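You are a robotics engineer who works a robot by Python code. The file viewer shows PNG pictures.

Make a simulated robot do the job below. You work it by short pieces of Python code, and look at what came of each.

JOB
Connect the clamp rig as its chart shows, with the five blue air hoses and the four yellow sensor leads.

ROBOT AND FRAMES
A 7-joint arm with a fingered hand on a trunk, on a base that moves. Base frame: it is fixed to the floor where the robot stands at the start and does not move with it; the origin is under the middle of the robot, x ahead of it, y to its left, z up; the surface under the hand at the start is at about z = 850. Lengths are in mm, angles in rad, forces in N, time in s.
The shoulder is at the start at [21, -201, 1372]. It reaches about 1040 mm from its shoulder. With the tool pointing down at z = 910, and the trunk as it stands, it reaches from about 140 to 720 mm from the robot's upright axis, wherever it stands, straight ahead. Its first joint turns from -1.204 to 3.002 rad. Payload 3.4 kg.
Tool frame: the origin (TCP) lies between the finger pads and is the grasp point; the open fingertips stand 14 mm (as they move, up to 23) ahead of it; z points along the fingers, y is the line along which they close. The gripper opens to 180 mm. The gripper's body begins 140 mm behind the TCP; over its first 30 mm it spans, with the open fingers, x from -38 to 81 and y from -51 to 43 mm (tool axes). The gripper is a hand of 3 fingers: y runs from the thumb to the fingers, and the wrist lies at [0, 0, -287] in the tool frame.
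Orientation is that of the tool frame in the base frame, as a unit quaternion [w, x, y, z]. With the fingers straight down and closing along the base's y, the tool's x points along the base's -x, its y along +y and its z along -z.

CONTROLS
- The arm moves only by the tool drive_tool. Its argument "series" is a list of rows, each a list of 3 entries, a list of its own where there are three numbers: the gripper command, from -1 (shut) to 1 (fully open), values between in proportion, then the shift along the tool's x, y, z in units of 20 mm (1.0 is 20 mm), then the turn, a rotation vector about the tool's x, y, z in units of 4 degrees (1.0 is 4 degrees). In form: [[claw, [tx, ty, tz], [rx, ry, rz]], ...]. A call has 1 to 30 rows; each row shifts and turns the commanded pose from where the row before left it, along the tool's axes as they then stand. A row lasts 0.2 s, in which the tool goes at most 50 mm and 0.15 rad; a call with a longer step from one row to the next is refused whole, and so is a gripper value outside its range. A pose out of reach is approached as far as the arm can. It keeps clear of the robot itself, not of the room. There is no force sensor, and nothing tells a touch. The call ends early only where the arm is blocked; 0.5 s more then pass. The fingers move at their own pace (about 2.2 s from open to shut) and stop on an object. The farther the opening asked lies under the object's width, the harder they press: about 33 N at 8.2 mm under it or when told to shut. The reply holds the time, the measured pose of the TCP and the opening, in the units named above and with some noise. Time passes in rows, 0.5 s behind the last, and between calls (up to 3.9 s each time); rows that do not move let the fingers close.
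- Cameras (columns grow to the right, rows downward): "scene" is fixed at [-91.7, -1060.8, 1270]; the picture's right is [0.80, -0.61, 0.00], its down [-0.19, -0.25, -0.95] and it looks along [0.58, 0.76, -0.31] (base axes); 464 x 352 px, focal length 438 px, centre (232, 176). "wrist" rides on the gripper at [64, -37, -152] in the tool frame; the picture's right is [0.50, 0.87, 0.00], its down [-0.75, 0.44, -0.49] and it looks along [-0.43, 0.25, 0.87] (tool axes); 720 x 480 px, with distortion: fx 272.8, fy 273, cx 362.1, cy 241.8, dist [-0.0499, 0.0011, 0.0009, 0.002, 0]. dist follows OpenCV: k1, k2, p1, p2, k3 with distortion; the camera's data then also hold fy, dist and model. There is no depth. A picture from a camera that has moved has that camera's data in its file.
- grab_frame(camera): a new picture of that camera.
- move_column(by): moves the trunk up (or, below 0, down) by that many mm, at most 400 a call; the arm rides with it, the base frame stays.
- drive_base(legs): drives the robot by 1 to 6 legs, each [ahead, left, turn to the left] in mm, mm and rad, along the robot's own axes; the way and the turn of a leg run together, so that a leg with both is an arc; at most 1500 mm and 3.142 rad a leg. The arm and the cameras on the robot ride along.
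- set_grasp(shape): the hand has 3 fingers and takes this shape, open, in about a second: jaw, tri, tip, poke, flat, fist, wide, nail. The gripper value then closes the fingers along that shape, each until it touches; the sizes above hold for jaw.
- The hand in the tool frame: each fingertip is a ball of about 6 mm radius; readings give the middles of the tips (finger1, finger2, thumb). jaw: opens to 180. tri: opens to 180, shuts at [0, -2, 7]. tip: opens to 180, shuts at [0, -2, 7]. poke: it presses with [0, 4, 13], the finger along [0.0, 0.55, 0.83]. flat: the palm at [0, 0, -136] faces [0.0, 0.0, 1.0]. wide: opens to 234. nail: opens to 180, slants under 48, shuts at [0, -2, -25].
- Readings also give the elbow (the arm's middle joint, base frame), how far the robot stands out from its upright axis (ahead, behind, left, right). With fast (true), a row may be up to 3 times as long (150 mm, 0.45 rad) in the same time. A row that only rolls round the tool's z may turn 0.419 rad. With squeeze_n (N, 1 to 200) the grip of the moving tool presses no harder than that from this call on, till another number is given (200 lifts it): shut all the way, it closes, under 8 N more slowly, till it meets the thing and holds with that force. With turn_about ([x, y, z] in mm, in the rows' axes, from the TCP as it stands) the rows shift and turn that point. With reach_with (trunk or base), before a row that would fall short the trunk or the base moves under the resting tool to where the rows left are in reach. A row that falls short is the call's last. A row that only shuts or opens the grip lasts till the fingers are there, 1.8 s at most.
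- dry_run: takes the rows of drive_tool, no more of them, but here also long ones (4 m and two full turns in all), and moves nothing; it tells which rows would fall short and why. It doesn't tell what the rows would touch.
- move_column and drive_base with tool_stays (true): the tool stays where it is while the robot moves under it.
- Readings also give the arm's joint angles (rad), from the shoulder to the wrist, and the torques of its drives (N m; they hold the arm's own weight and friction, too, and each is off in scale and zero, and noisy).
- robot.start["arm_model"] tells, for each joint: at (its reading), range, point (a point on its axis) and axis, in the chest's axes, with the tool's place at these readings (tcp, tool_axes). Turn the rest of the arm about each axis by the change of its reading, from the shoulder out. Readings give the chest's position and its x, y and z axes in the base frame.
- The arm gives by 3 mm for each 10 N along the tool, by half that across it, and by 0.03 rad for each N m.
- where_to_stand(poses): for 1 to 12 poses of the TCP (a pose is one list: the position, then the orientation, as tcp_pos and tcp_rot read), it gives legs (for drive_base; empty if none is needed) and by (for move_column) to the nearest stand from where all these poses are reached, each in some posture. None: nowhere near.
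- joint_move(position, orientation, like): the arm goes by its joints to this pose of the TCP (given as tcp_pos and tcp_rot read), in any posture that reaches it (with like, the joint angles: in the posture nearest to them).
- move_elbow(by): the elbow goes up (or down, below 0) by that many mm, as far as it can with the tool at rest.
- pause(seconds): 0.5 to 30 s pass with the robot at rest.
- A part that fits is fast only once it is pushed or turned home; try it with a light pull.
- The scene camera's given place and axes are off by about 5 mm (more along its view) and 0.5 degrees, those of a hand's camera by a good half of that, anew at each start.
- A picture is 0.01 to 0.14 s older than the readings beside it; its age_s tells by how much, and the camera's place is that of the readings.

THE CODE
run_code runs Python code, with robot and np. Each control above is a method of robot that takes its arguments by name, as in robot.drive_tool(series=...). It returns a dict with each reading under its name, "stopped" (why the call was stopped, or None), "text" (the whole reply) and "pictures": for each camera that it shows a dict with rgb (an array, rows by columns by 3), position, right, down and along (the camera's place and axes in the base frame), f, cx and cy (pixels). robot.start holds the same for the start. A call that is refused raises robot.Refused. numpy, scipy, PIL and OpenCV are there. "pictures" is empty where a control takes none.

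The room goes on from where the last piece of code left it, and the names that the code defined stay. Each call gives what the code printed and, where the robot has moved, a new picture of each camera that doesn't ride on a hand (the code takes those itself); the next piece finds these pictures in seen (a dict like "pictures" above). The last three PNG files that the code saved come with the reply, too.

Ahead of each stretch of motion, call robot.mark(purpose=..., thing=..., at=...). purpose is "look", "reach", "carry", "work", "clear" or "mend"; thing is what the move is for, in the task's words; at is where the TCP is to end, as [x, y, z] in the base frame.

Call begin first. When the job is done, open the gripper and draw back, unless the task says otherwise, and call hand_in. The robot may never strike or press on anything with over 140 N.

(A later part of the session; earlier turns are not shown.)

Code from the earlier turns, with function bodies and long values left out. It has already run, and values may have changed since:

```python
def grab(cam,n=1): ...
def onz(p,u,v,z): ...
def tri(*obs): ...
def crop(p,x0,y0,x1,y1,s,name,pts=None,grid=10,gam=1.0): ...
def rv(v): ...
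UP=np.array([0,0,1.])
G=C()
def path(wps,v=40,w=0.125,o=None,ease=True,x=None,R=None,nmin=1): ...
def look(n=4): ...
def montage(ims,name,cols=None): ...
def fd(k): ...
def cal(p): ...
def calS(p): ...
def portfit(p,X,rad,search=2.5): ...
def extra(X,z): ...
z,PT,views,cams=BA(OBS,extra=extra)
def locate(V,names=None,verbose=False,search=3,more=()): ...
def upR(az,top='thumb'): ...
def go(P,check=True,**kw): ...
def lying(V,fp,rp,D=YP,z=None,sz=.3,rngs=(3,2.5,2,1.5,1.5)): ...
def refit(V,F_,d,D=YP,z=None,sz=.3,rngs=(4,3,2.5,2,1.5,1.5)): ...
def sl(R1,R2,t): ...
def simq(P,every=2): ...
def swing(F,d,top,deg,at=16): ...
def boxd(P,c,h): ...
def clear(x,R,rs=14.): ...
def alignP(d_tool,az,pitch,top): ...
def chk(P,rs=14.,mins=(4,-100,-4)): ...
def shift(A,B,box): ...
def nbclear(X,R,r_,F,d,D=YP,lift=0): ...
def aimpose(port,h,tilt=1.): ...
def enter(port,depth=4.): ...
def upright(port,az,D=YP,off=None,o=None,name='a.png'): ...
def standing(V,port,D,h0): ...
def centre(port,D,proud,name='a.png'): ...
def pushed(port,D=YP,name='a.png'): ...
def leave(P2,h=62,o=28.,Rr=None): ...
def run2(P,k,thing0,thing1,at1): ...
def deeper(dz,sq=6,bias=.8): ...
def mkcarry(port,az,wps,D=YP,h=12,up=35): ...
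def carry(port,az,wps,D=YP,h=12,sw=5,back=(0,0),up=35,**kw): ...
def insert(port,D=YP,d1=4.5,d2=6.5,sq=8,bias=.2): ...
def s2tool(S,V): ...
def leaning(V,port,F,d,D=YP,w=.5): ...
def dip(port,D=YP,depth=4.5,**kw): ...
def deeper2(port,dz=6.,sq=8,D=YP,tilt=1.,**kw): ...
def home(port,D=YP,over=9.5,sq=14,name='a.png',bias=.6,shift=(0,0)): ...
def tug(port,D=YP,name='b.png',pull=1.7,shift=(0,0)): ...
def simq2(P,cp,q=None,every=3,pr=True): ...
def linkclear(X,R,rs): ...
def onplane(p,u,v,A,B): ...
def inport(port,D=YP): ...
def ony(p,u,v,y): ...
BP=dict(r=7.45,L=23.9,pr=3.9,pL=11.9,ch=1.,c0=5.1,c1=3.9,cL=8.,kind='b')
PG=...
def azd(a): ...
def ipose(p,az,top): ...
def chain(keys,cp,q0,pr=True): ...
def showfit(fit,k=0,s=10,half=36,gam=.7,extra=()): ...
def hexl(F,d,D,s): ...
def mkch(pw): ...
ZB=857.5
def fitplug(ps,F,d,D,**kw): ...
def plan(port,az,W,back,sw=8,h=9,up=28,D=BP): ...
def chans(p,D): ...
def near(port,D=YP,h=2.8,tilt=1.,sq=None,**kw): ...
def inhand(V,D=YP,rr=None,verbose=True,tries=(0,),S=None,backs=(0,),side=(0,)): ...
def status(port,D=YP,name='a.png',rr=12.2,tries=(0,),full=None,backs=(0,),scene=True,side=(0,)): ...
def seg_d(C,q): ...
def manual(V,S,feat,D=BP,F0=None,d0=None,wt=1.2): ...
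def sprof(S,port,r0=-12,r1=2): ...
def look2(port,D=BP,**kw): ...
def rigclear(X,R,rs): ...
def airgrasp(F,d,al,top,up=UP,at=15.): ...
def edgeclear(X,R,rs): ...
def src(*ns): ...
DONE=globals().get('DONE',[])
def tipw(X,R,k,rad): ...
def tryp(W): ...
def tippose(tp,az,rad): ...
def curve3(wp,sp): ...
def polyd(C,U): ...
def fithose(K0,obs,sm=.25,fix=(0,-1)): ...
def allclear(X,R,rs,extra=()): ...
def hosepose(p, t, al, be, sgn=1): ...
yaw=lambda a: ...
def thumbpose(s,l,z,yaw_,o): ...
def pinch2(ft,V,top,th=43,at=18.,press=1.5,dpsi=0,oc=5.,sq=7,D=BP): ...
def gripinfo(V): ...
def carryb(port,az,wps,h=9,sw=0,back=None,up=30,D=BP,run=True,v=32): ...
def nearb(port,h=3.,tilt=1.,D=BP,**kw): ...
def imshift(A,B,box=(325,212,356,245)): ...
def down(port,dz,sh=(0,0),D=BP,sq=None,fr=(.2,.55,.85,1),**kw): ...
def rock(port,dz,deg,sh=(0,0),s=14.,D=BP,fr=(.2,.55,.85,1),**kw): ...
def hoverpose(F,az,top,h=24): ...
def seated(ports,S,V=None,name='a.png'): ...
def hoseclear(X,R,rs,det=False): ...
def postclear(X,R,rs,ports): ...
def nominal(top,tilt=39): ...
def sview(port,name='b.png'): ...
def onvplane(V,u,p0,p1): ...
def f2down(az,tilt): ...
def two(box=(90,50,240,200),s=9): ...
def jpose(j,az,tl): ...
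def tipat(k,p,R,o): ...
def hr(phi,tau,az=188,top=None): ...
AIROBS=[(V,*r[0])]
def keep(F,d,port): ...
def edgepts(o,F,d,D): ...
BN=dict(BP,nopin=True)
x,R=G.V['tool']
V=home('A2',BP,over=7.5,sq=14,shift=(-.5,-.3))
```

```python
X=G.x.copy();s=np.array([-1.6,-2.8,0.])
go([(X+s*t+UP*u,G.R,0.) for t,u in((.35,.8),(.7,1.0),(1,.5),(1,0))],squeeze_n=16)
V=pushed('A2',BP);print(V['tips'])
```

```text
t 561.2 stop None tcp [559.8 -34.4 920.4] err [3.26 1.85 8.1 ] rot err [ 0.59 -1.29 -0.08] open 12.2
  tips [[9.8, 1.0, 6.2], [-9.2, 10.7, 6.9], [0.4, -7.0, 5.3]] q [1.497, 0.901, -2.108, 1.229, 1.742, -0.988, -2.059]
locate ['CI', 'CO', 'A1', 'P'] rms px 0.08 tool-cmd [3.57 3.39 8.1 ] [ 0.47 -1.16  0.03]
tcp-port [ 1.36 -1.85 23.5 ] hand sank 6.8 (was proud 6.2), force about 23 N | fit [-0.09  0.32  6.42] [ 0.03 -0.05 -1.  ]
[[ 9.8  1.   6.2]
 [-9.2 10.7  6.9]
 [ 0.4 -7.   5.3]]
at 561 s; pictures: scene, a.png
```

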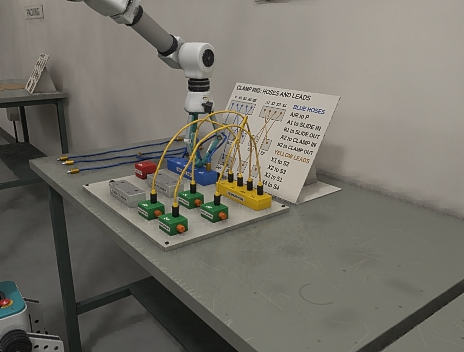

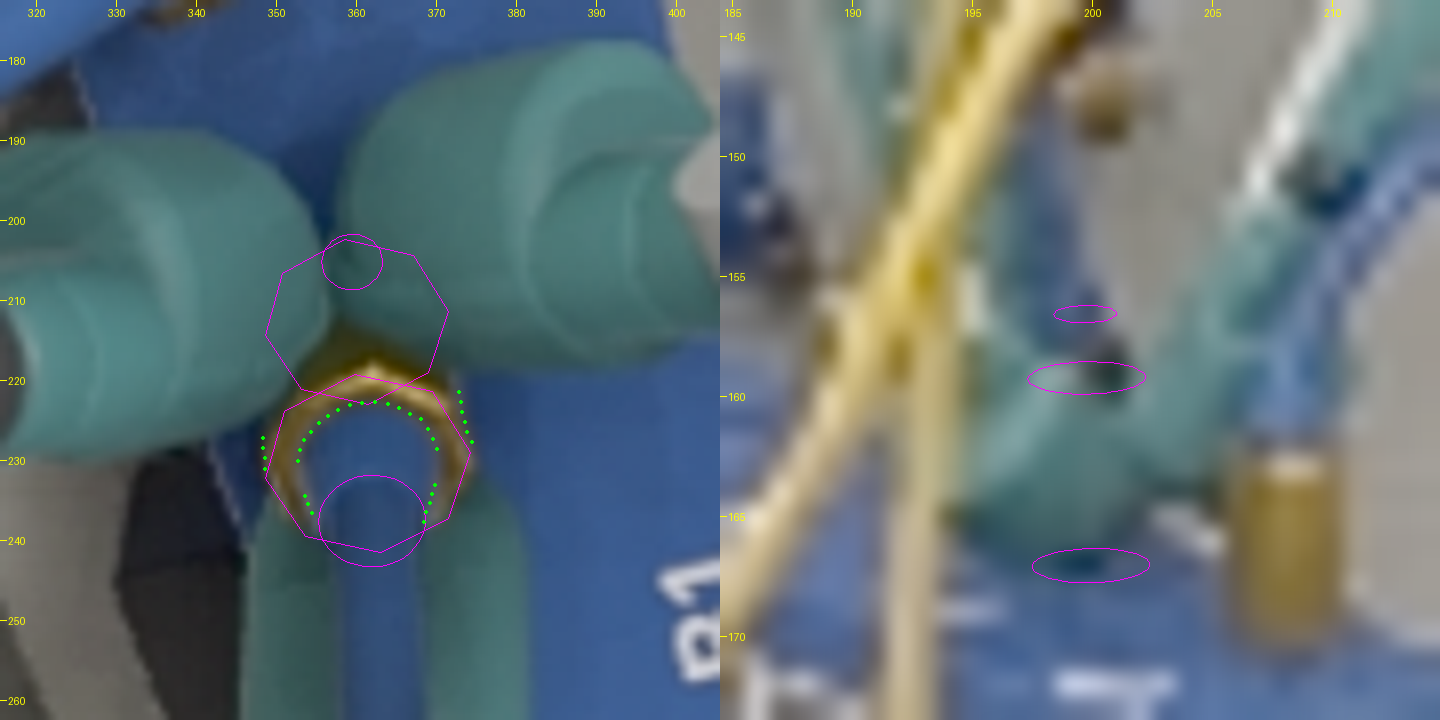

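```python
free=np.array([.45,1.69,1.23]);X=G.x.copy();Xt=PT['A2']+np.array([.3,1.0,28.5])-free
robot.mark(purpose='mend',thing='first blue air hose into A2',at=Xt.tolist())
Xm=PT['A2']+np.array([1.0,-.6,23.8])-free
go([(X*.5+Xm*.5,G.R,0.),(Xm,G.R,0.),(Xm,G.R,26.),(Xm*.4+Xt*.6,G.R,26.),(Xt,G.R,26.)],squeeze_n=10)
V=centre('A2',BN,5.5);print(V['tips']);S=calS(grab('scene',48));seated(['A2','B2'],S,V,'b.png')
```

```text
t 563.4 stop None tcp [557.9 -31.1 924.2] err [-0.7   0.59  0.03] rot err [ 0.48 -0.72  0.03] open 26.1
  tips [[17.1, 10.4, 7.0], [-16.1, 9.9, 7.3], [-0.6, -19.8, 7.9]] q [1.513, 0.909, -2.112, 1.26, 1.73, -1.004, -2.033]
locate ['CI', 'CO', 'A1', 'P'] rms px 0.09 tool-cmd [0.05 1.65 1.04] [ 0.38 -0.65 -0.05]
front-port [-0.2  -1.54 10.59] [ 0.02 -0.04 -1.  ] [0.12 0.33 0.96 0.   0.01] 0.45 [78] tcp-port [-0.1   0.96 28.31]
[[ 17.1  10.4   7. ]
 [-16.1   9.9   7.3]
 [ -0.6 -19.8   7.9]]
at 563 s; pictures: scene, a.png, b.png
```

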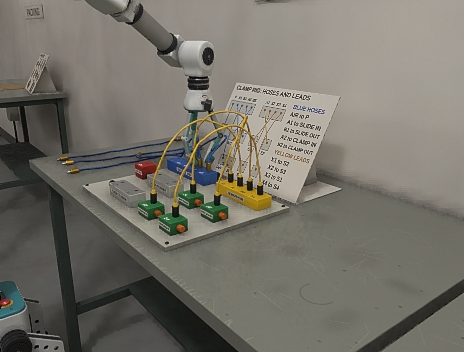

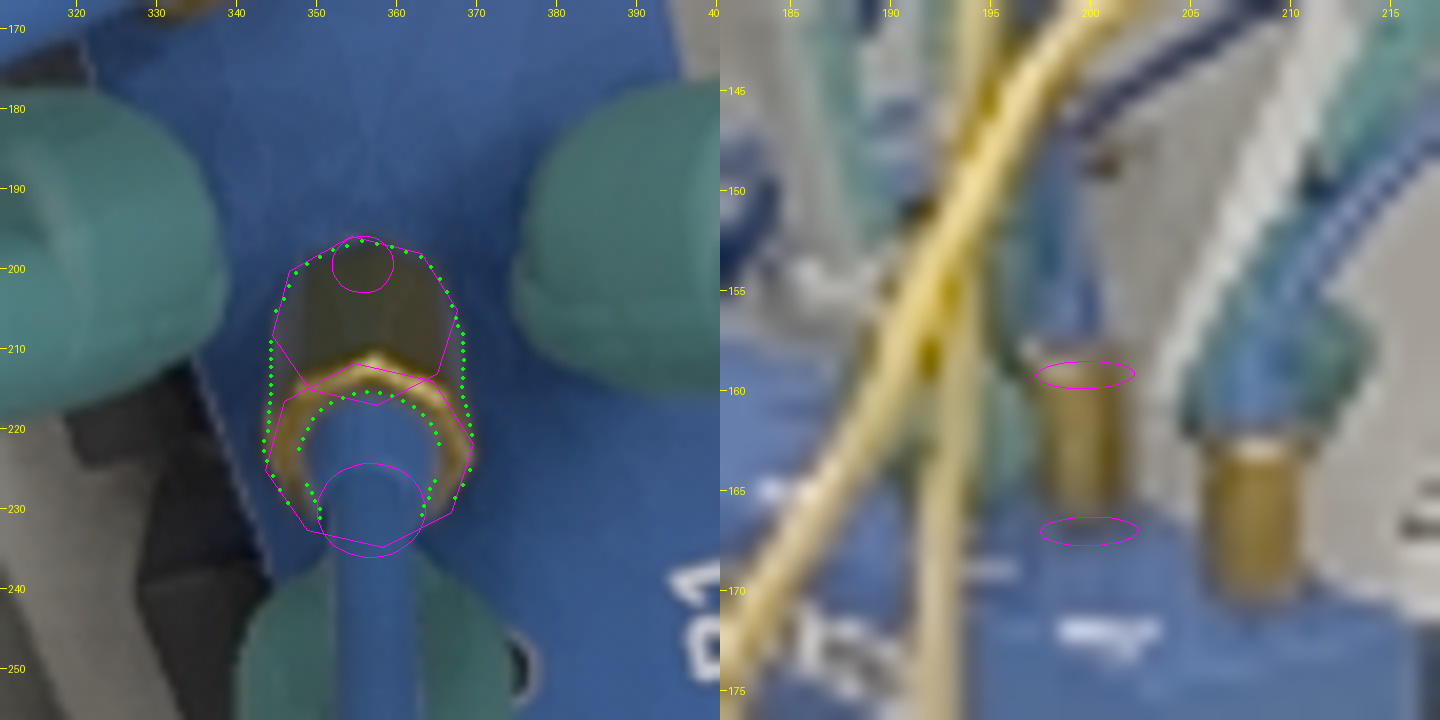

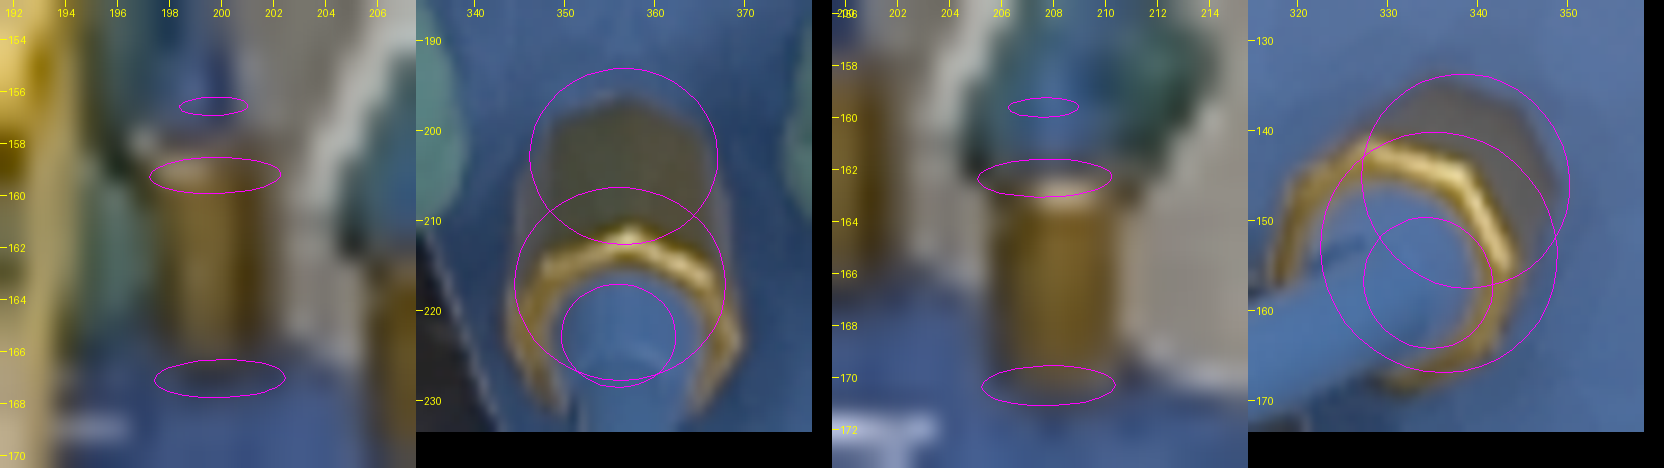

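```python
def standh(V,port,h,sh=.4):
    ft=fitplug([V],PT[port]+UP*h,-UP,BN,prior=lambda F,d:np.r_[(F+d*(F[2]-PT[port][2]+3)-PT[port])[:2]/.25,d[:2]/.1,(F[2]-PT[port][2]-h)/sh*3]);x,R=V['tool']
    zt=(x+R@[0,0,7])[2];c=ft['F']+ft['d']*(zt-ft['F'][2])/ft['d'][2]
    print('F',ft['F']-PT[port],'d',ft['d'],ft['n'],round(ft['rms'],2),'| at tip plane: from port',(c-PT[port])[:2].round(2),'from hand axis',(c-(x+R@[0,0,7]))[:2].round(2));return ft,c
ft,c=standh(V,'A2',4.3);montage([showfit(ft,s=12,half=30)],'a.png')
print(onz(V,356.7,223.3,PT['A2'][2]+28)-PT['A2'])
```

```text
F [0.25 0.42 4.35] d [ 0.   -0.07 -1.  ] [77] 0.4 | at tip plane: from port [0.21 1.62] from hand axis [0.32 0.65]
[ 0.19  2.1  28.  ]
at 563 s; pictures: a.png
```

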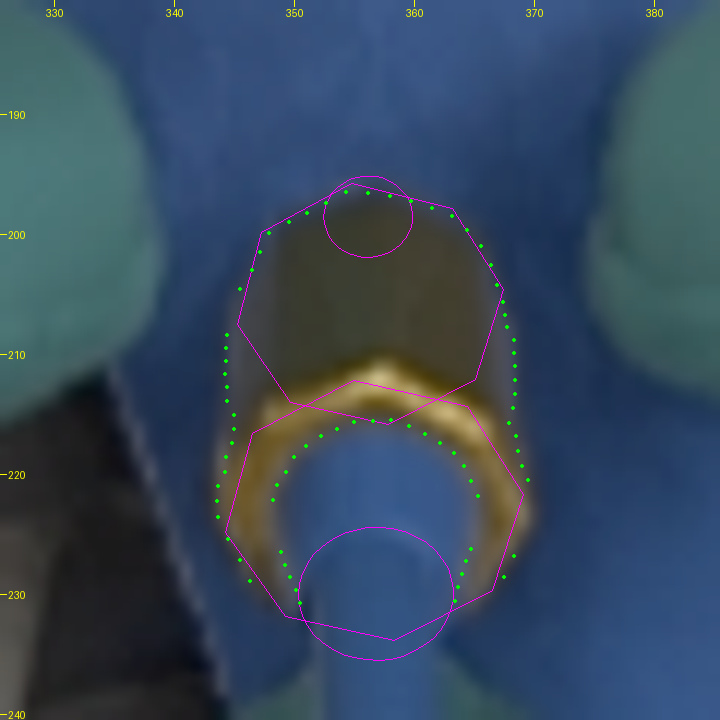

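```python
def home2(port,c,over=7.5,sq=14,couple=(-1.1,-.5),k=1.,name='a.png'):
    x,R=G.V['tool'];t=x+R@[0,0,7];dR=rv(np.cross(R[:,2],-UP));X1=G.x+np.r_[(c-t)[:2],0];R1=dR@G.R;G.off=x-G.x
    G.h1=(x-PT[port])[2];n=G.proud+over;s=np.r_[(PT[port]-c)[:2]*k,0];cp=np.r_[couple,0]
    go([(X1,R1,G.o),(X1,R1,0.)]+[(X1-UP*n*t+s*u+cp*t,R1,0.) for t,u in((.15,.4),(.38,.8),(.62,1),(.85,1),(1,1))],squeeze_n=sq)
    V=pushed(port,BN,name);print(V['tips'],np.linalg.norm(V['tips'][:,:2],axis=1).round(1));return V
G.proud=4.3;robot.mark(purpose='work',thing='first blue air hose into A2',at=(PT['A2']+UP*24).tolist())
V=home2('A2',c+[0,.3,0])
```

```text
t 566.2 stop None tcp [558.3 -30.3 918.3] err [0.69 2.86 5.93] rot err [ 0.12 -0.63  0.03] open 13.5
  tips [[8.7, 6.1, 5.4], [-7.4, 6.6, 5.6], [-0.4, -10.9, 6.2]] q [1.492, 0.895, -2.105, 1.236, 1.728, -0.995, -2.044]
locate ['CI', 'CO', 'A1', 'P'] rms px 0.08 tool-cmd [1.58 3.29 6.28] [ 0.14 -0.7   0.16]
tcp-port [ 0.44  1.12 21.75] hand sank 6.6 (was proud 4.3), force about 17 N | fit [ 0.02 -0.07  2.39] [-0.   -0.03 -1.  ]
[[  8.7   6.1   5.4]
 [ -7.4   6.6   5.6]
 [ -0.4 -10.9   6.2]] [10.6  9.9 10.9]
at 566 s; pictures: scene, a.png
```

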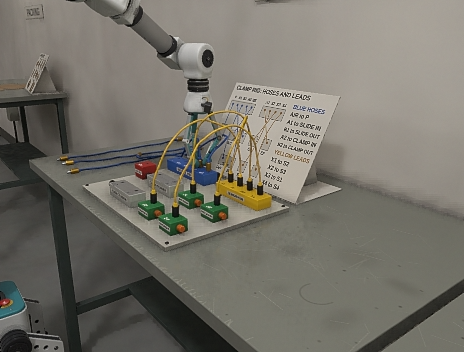

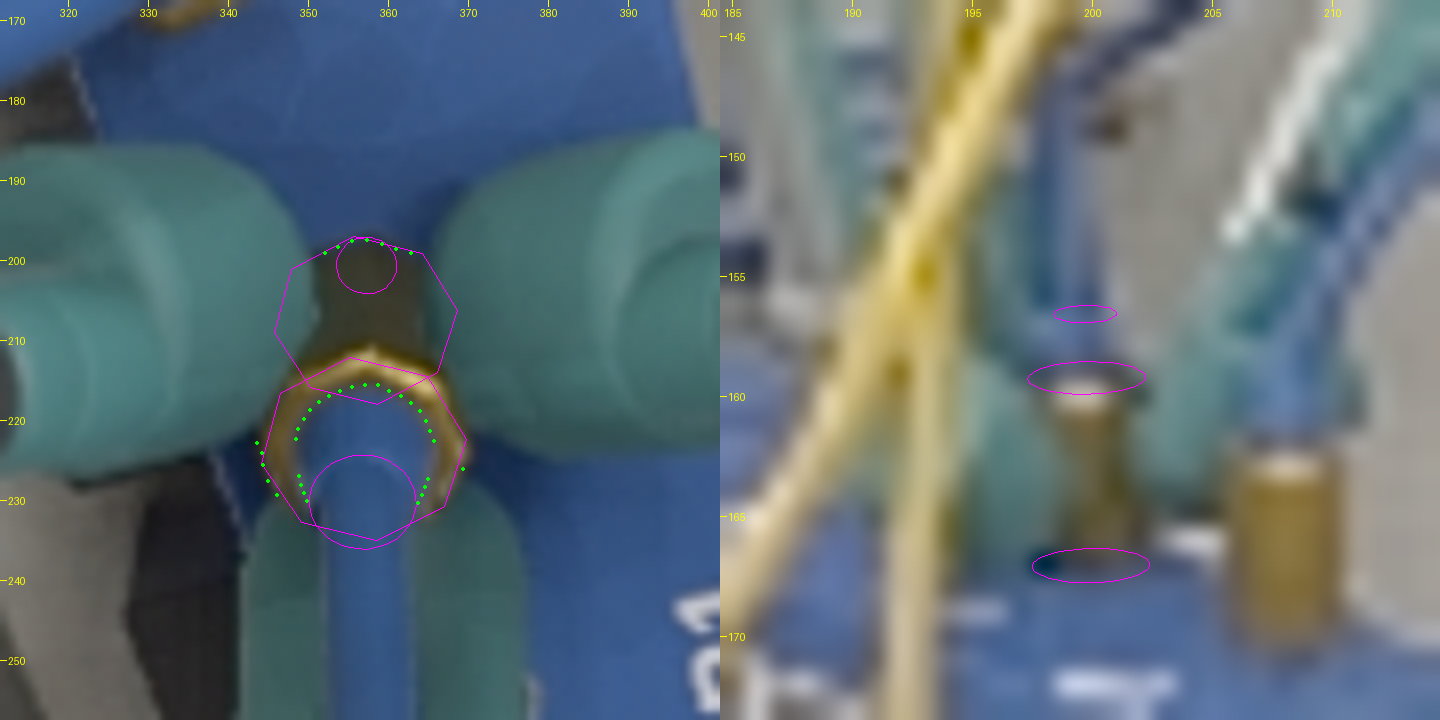

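```python
tug('A2',BN,pull=2.0,shift=(1.2,1.2));seated(['A2','B2'],calS(grab('scene',48)),G.V,'a.png');crop(G.V,0,0,720,480,2,'c.png',grid=50)
```

```text
t 567.6 stop None tcp [557.9 -30.5 920.1] err [-0.91  1.46 -0.86] rot err [ 0.25 -0.33  0.03] open 13.5
  tips [[8.7, 6.1, 5.4], [-8.4, 7.0, 6.8], [-0.4, -10.9, 6.2]] q [1.503, 0.906, -2.105, 1.258, 1.717, -1.004, -2.026]
locate ['CI', 'CO', 'A1', 'P'] rms px 0.10 tool-cmd [-0.07  1.89 -0.94] [ 0.3  -0.45  0.03]
tcp-port [-0.01  0.92 23.12] hand sank 5.2 (was proud 4.3), force about -7 N | fit [-0.14 -0.08  2.07] [ 0.01 -0.02 -1.  ]
rose by 1.4 under the pull
at 568 s; pictures: scene, b.png, a.png, c.png
```

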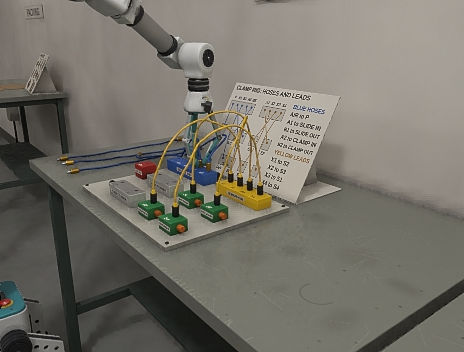

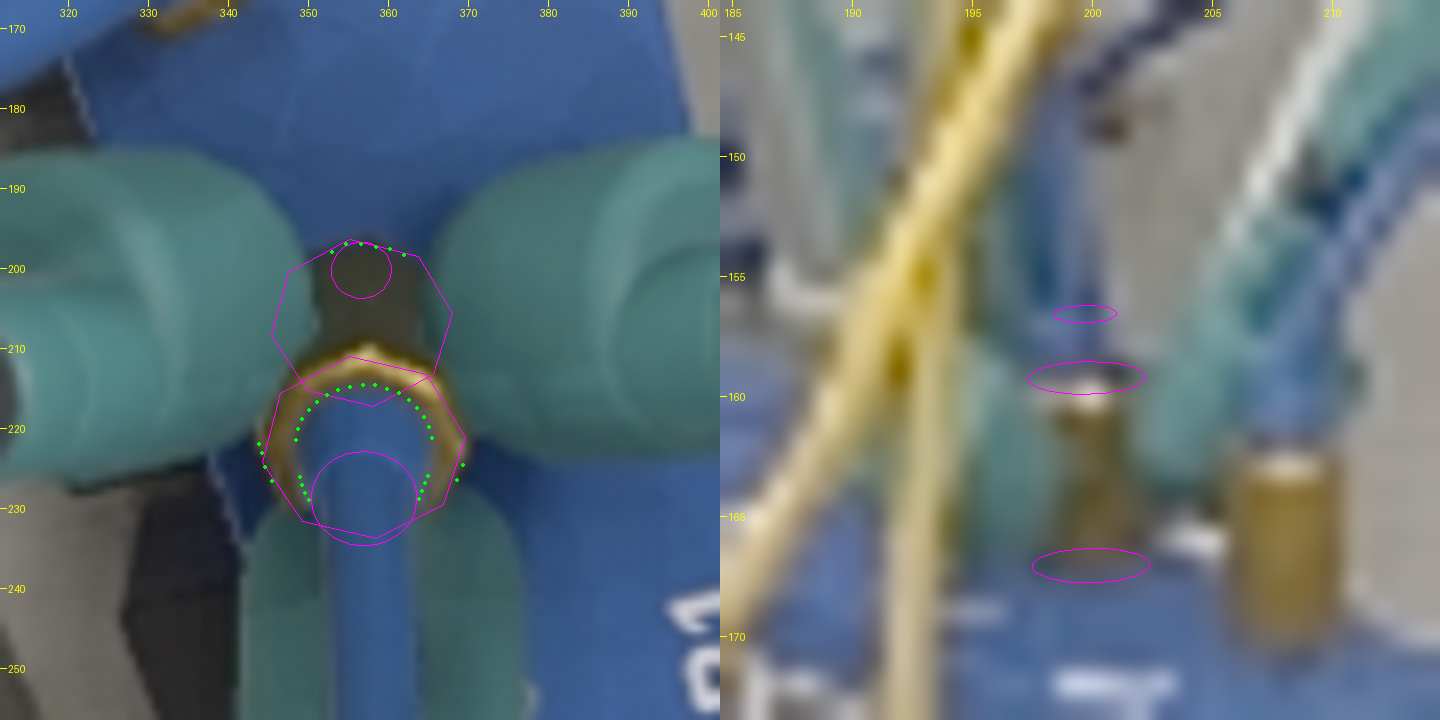

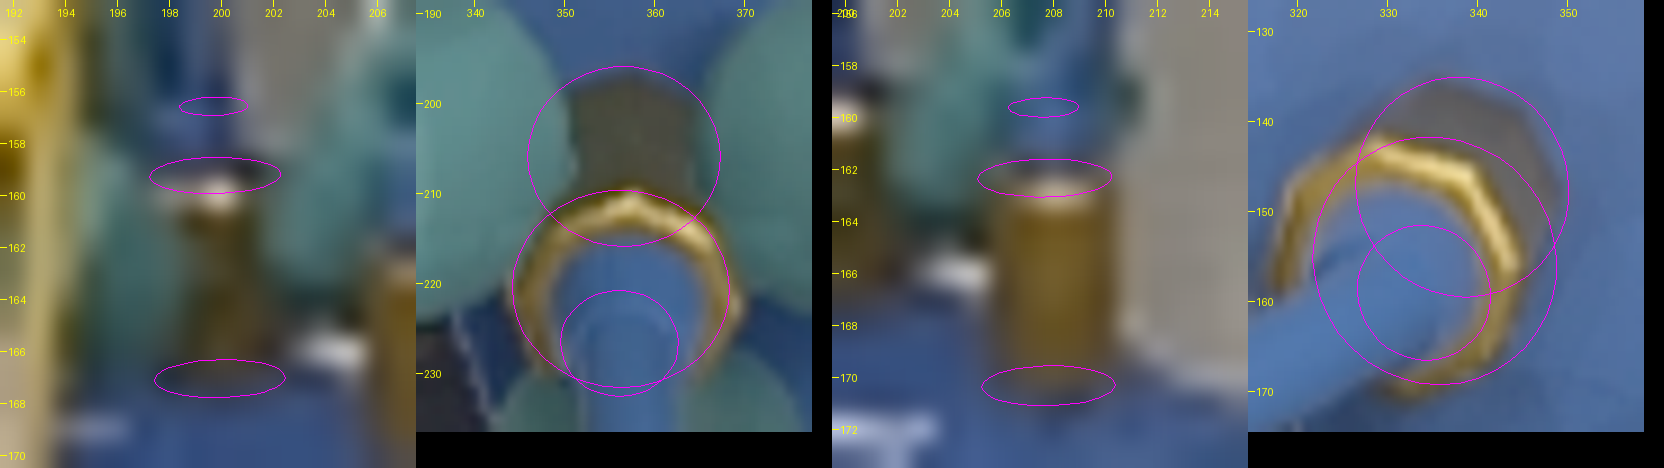

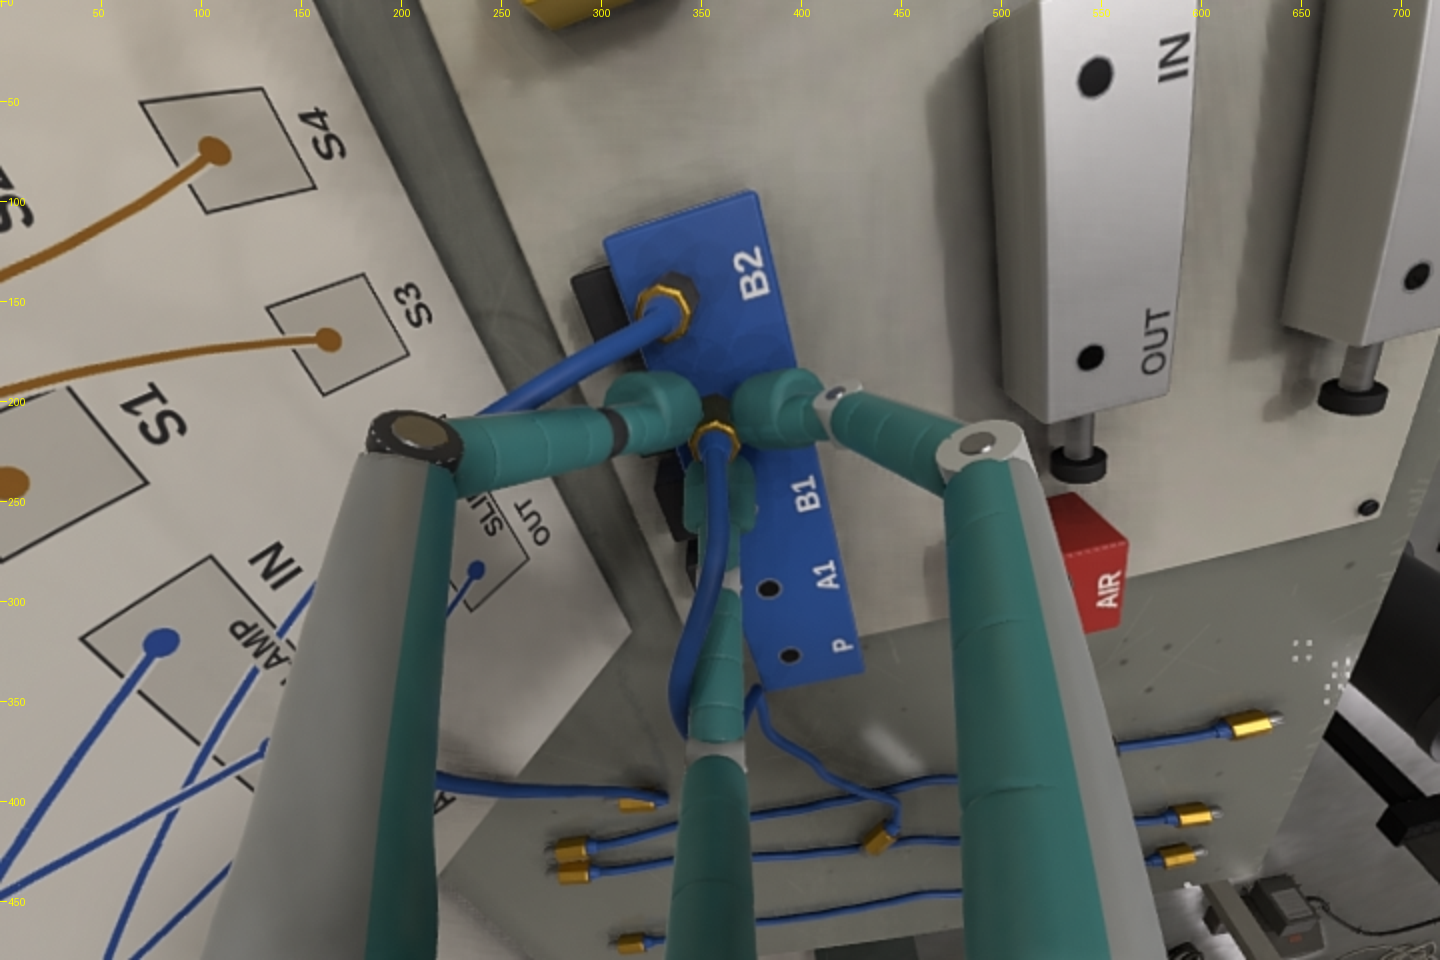

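```python
DONE.append('A2')
ft=lying(G.V,(435,423),(445,413),BP,ZB)
def rise(z,dxy=(0,0),yaw=0,o2=70,v=26):
    X0=G.x+np.array([0,0,-1.]);P=[(X0,G.R,25.),(X0,G.R,25.)];Rz=lambda a:rv(UP*np.radians(a))@G.R;d=np.r_[dxy,0]
    h=z-X0[2];P+=path([(X0+UP*40,Rz(yaw*.3)),(X0+UP*h*.6+d*.35,Rz(yaw*.8)),(X0+UP*h+d,Rz(yaw))],v=v,w=.12,o=[27,45,o2],x=X0)
    return [(a,b,max(c,25.)) for a,b,c in P]
P=rise(1085,(-30,0),yaw=0,o2=60);chk(P,20)
robot.mark(purpose='clear',thing='first blue air hose',at=P[-1][0].tolist());go(P,squeeze_n=4)
V,S=two((130,40,280,200),8)
```

```text
F [540.37 345.38 857.49] az 48.8 dz 0.01 sd [0.21 0.72 0.3  0.01 0.01] rms 0.27 [78]
rows 10 min clearance chart/rig/table [79.17  9.37 55.87] [0 0 0]
every row is in reach
t 571.3 stop None tcp [ 526.2  -32.4 1084.2] err [-2.61 -0.44 -0.8 ] rot err [ 0.29 -0.43  0.03] open 59.2
  tips [[30.6, 17.8, 7.3], [-30.7, 17.8, 8.1], [0.4, -36.0, 7.9]] q [1.817, 1.122, -2.073, 1.583, 1.67, -1.295, -1.93]
at 571 s; pictures: scene, a.png, b.png
```

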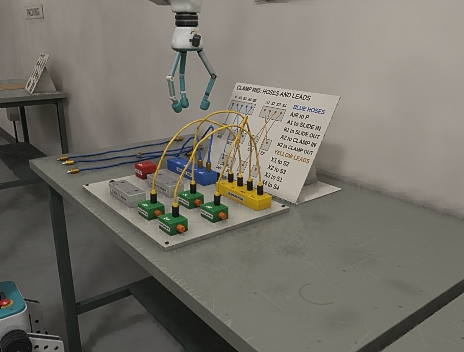

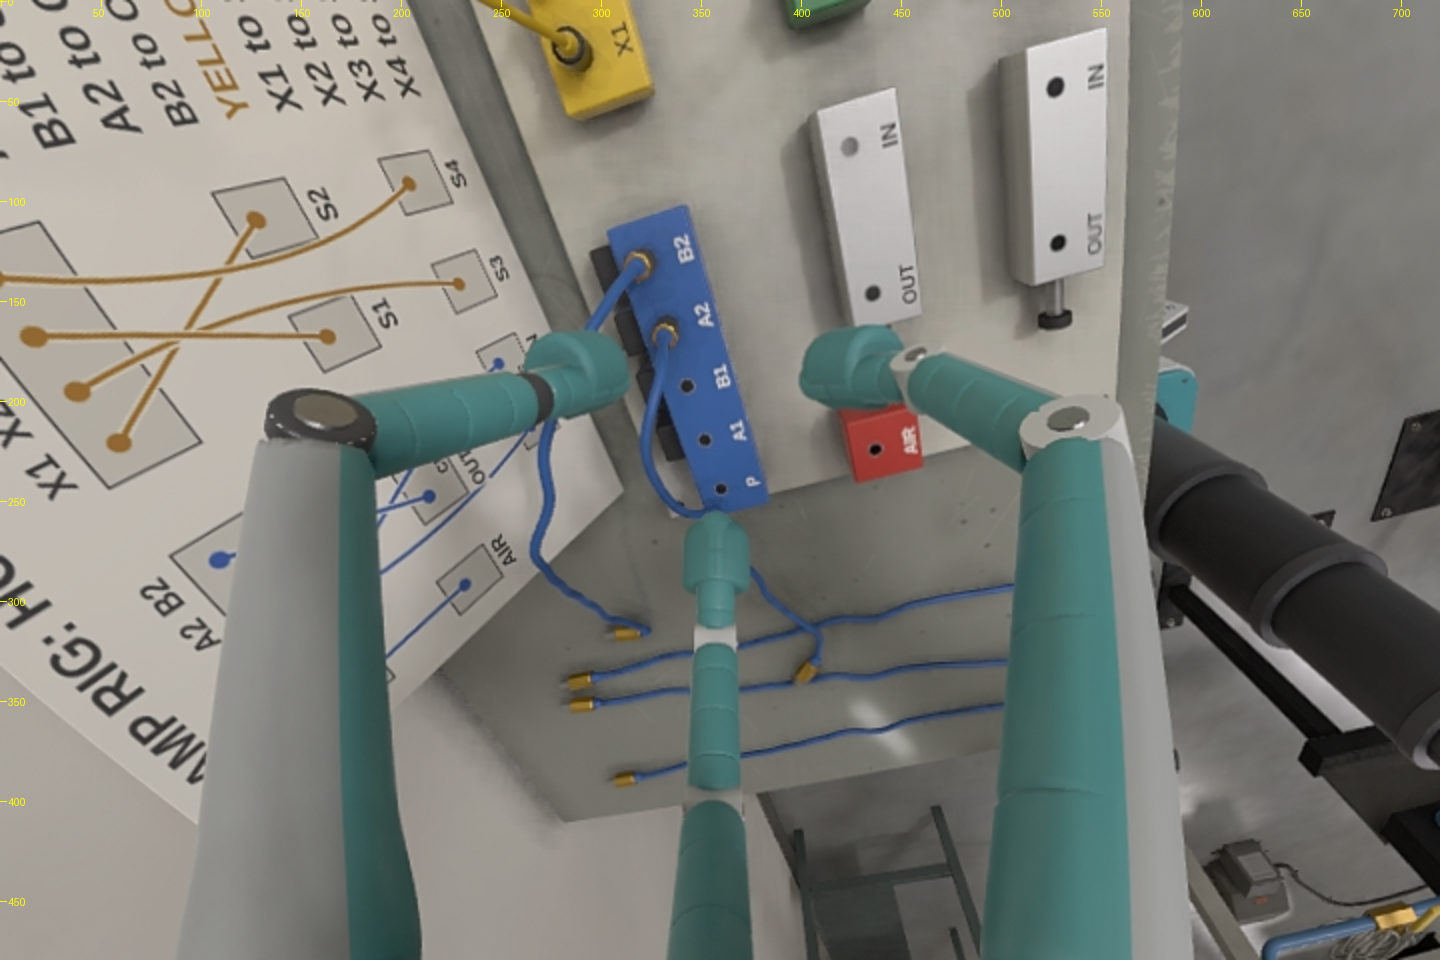

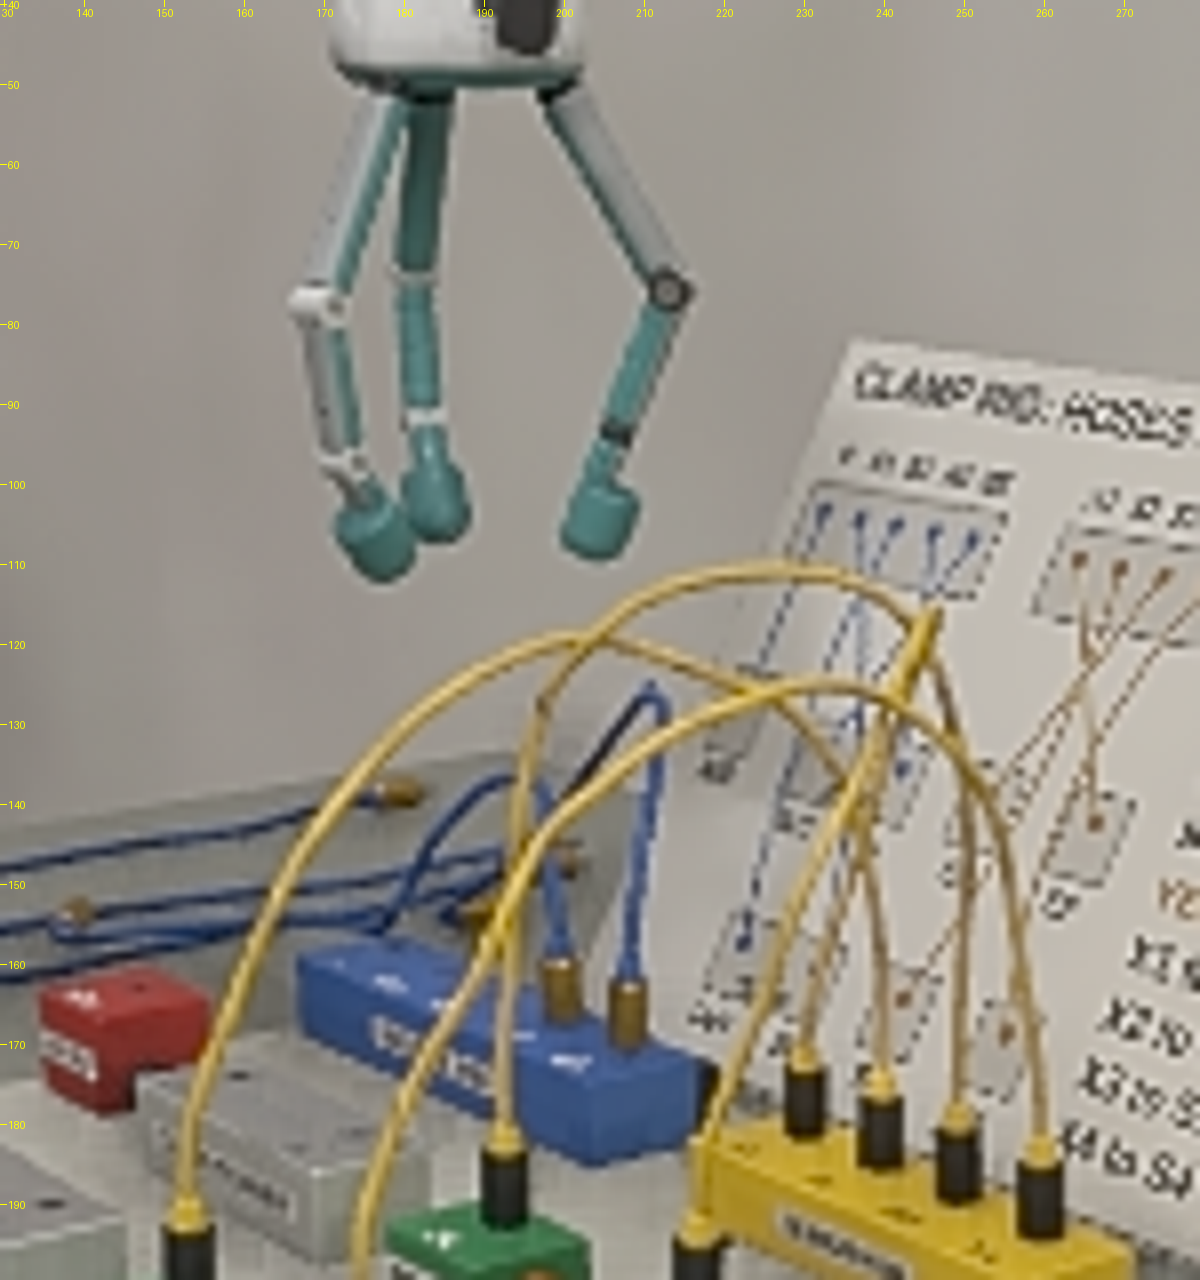

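```python
V=locate(cal(look(10)))
r=portfit(V,PG['SO'],4.3,search=4);print('SO',r);PT['SO']=r[4].copy()
r=portfit(V,PG['AIR'],4.3,search=4);print('AIR',r);AIROBS.append((V,*r[0]));X,e=tri(*AIROBS);print(X,e);PT['AIR']=X
ft=refit(V,ft['F'],ft['d'],BP,ZB)
Xh,Rh=hoverpose(ft['F'],49,'f1',h=26)
P=path([(np.array([500,90,1080.]),hr(150,12,200,'f1')),(np.array([490,230,1020.]),hr(90,32,222,'f1')),(Xh+[-10,-12,30],Rh),(Xh,Rh)],v=36,w=.135,o=[45,31,31,31]);chk(P,22);simq(P,4)
```

```text
locate ['SI', 'CI', 'CO', 'B1', 'A1', 'P'] rms px 0.09 tool-cmd [-2.46 -0.17  1.35] [ 0.39 -0.54 -0.01]
SO (array([528.58, 121.08]), np.float64(4.382634762474413), np.float64(0.0586081670573577), 48, array([322.52, -20.77, 897.  ]))
AIR (array([437.25, 224.35]), np.float64(3.7497430890464156), np.float64(0.10038379526236516), 48, array([445.69,  84.08, 901.7 ]))
[445.89  83.51 902.69] [0.03 0.03]
F [539.8  344.07 857.52] az 49.7 dz 0.00 sd [0.26 0.51 0.3  0.02 0.01] rms 0.29 [79]
rows 23 min clearance chart/rig/table [191.29 125.24  22.04] [22 22 22]
every row is in reach
0 [ 1.8   1.12 -2.05  1.58  1.67 -1.29 -1.86] 0.0 0.0 [ 173.  -77. 1468.] [ 525.  -23. 1372.]
4 [ 1.75  1.24 -1.99  1.91  1.51 -1.17 -1.12] 0.0 0.0 [ 136.  -97. 1454.] [ 467.   38. 1366.]
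8 [ 1.65  1.27 -1.92  2.06  1.41 -1.04 -0.48] 0.0 0.0 [ 126. -101. 1439.] [ 434.   80. 1349.]
12 [ 1.48  1.28 -1.88  2.15  1.23 -0.8   0.13] 0.0 0.0 [ 120. -103. 1416.] [ 402.  105. 1302.]
16 [ 1.2   1.23 -1.8   2.14  0.89 -0.57  0.83] 0.0 0.0 [ 126.  -95. 1376.] [ 377.  134. 1236.]
20 [ 0.79  1.07 -1.54  1.92  0.63 -0.33  1.39] 0.0 0.0 [ 133.  -65. 1291.] [ 380.  156. 1134.]
22 [ 0.69  0.96 -1.48  1.79  0.57 -0.29  1.44] 0.0 0.0 [ 141.  -40. 1252.] [ 390.  172. 1088.]
at 571 s; pictures: scene
```

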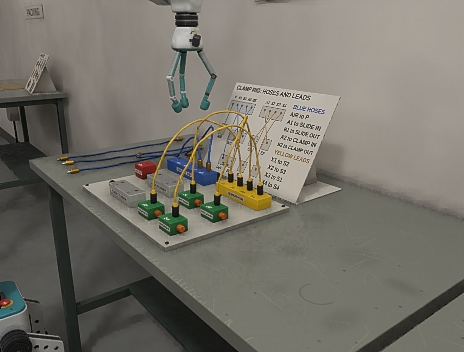

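```python
robot.mark(purpose='reach',thing='loose plug of the first blue air hose',at=(Xh-UP*26).tolist());go(P)
V=locate(cal(look(8)));G.V=V;ft=refit(V,ft['F'],ft['d'],BP,ZB);montage([showfit(ft,s=10,half=50)],'a.png');crop(V,0,0,720,480,2,'b.png',grid=50,gam=.8)
```

```text
t 577.2 stop None tcp [528.6 330.6 891.8] err [0.92 0.48 0.04] rot err [ 0.02 -0.43 -0.21] open 31.6
  tips [[18.7, 11.7, 7.5], [-18.5, 10.7, 6.9], [-0.4, -22.9, 7.0]] q [0.744, 0.967, -1.564, 1.777, 0.436, -0.253, 1.6]
locate [] rms px 0.00 tool-cmd [-0.5  -1.13  1.72] [-0.05 -0.25 -0.15]
F [540.99 338.61 857.51] az 48.9 dz 0.04 sd [0.23 0.11 0.28 0.   0.01] rms 0.25 [96]
at 577 s; pictures: scene, a.png, b.png
```

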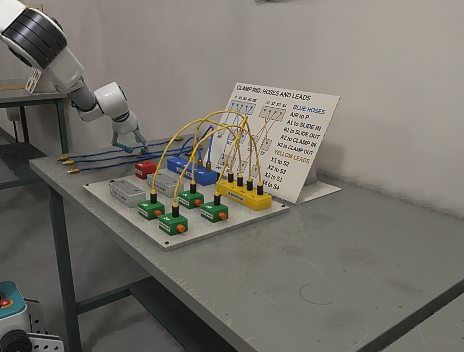

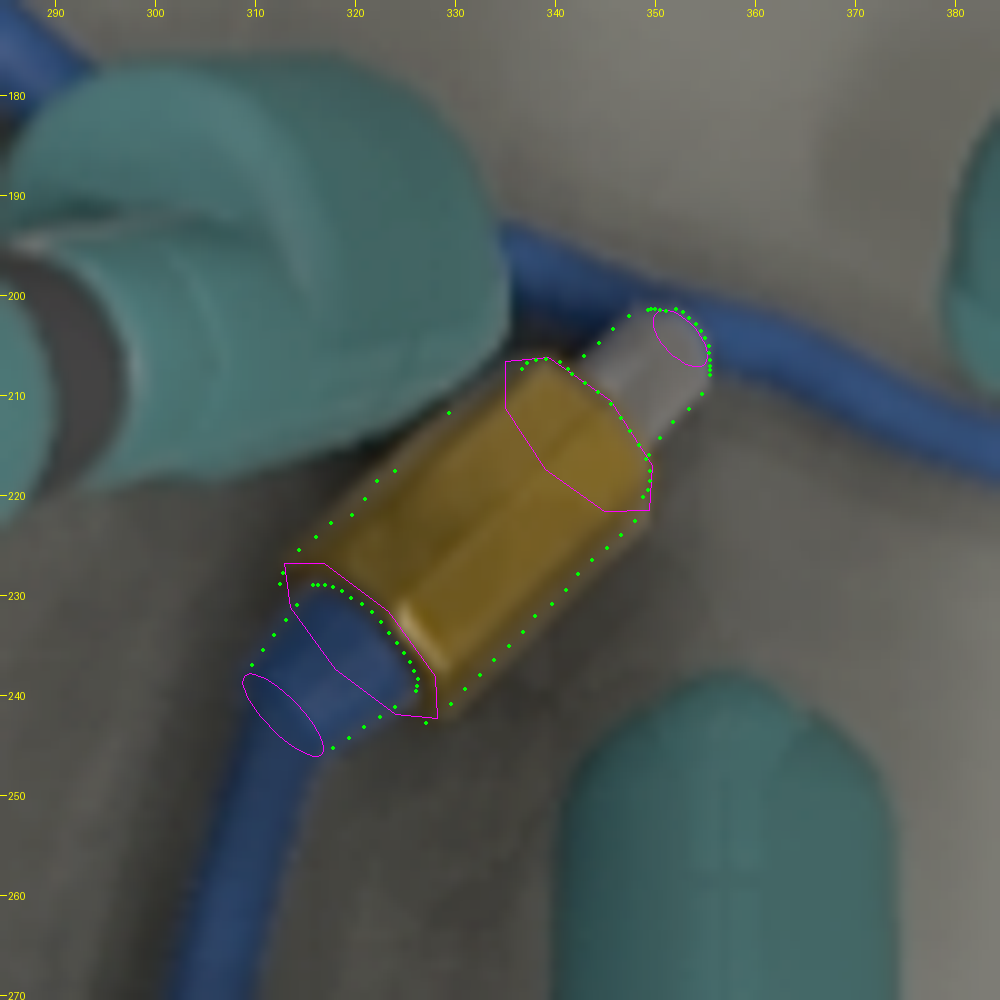

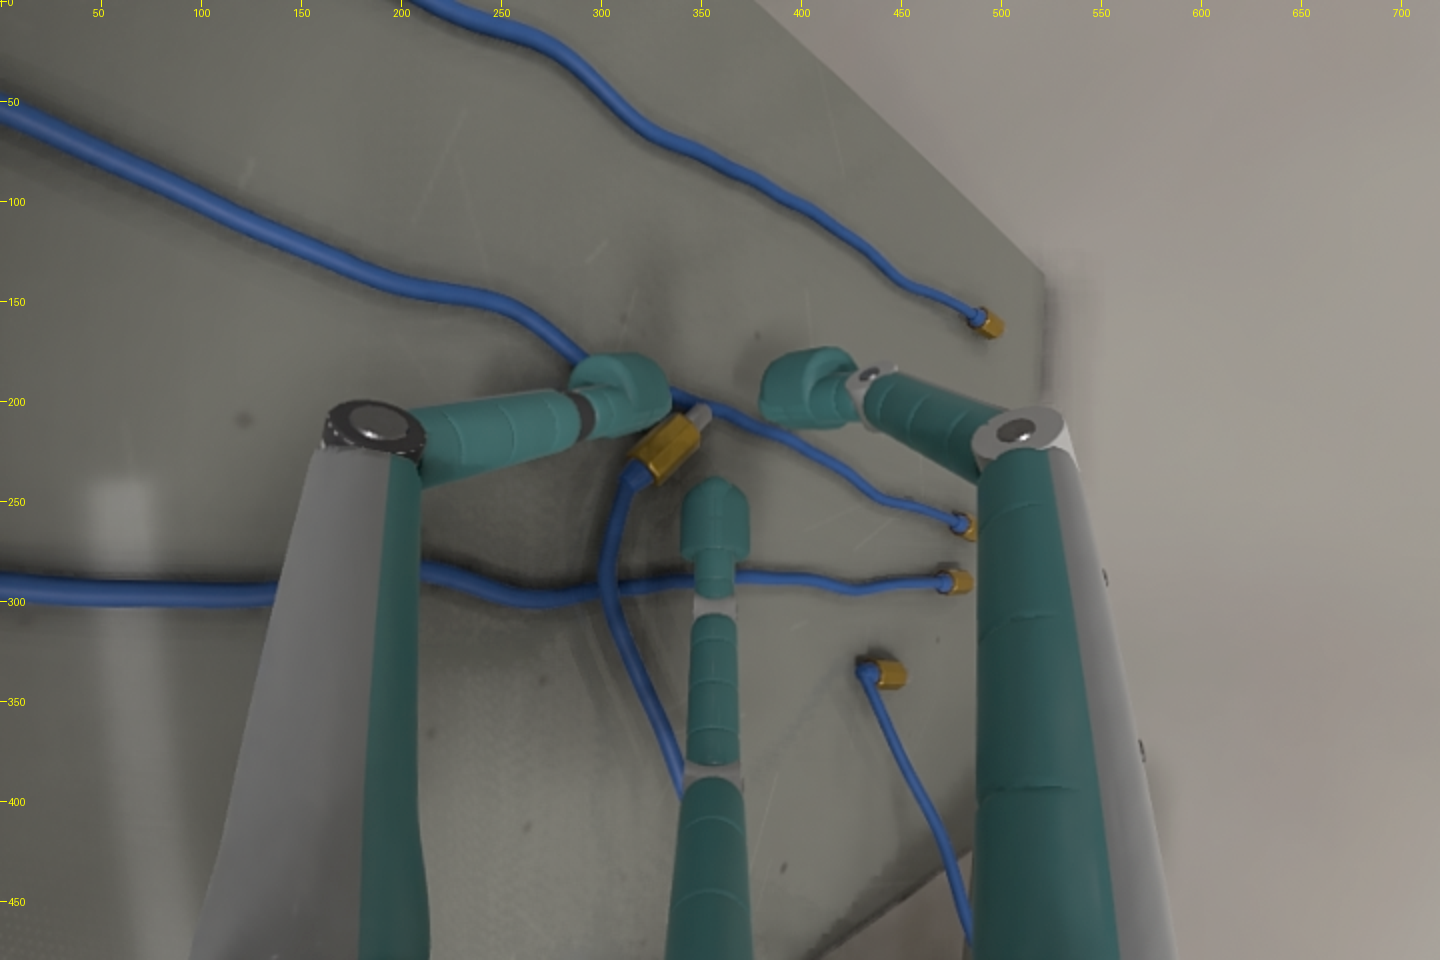

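```python
V=pinch2(ft,V,'f1');montage([showfit(G.ft,s=10,half=45)],'a.png')
```

```text
t 579.1 stop None tcp [530.7 327.6 867.1] err [1.36 1.77 3.05] rot err [ 0.36 -0.49  0.25] open 18.5
  tips [[9.0, 4.6, 6.0], [-11.1, 8.0, 5.5], [-0.4, -12.1, 6.2]] q [0.707, 0.929, -1.553, 1.695, 0.436, -0.201, 1.578]
locate [] rms px 0.00 tool-cmd [0.68 1.31 3.22] [ 0.23 -0.41 -0.01]
F [ 4.15  4.8  19.8 ] d [0.64 0.37 0.68] tilt 47.4 rms 0.24 [37] [ -6.33 -18.24 -18.31] [13.19 10.7  12.49]
tip radii [10.1 13.7 12.1] plug at tip plane: along top -7.9 side 2.1
at 579 s; pictures: scene, a.png
```

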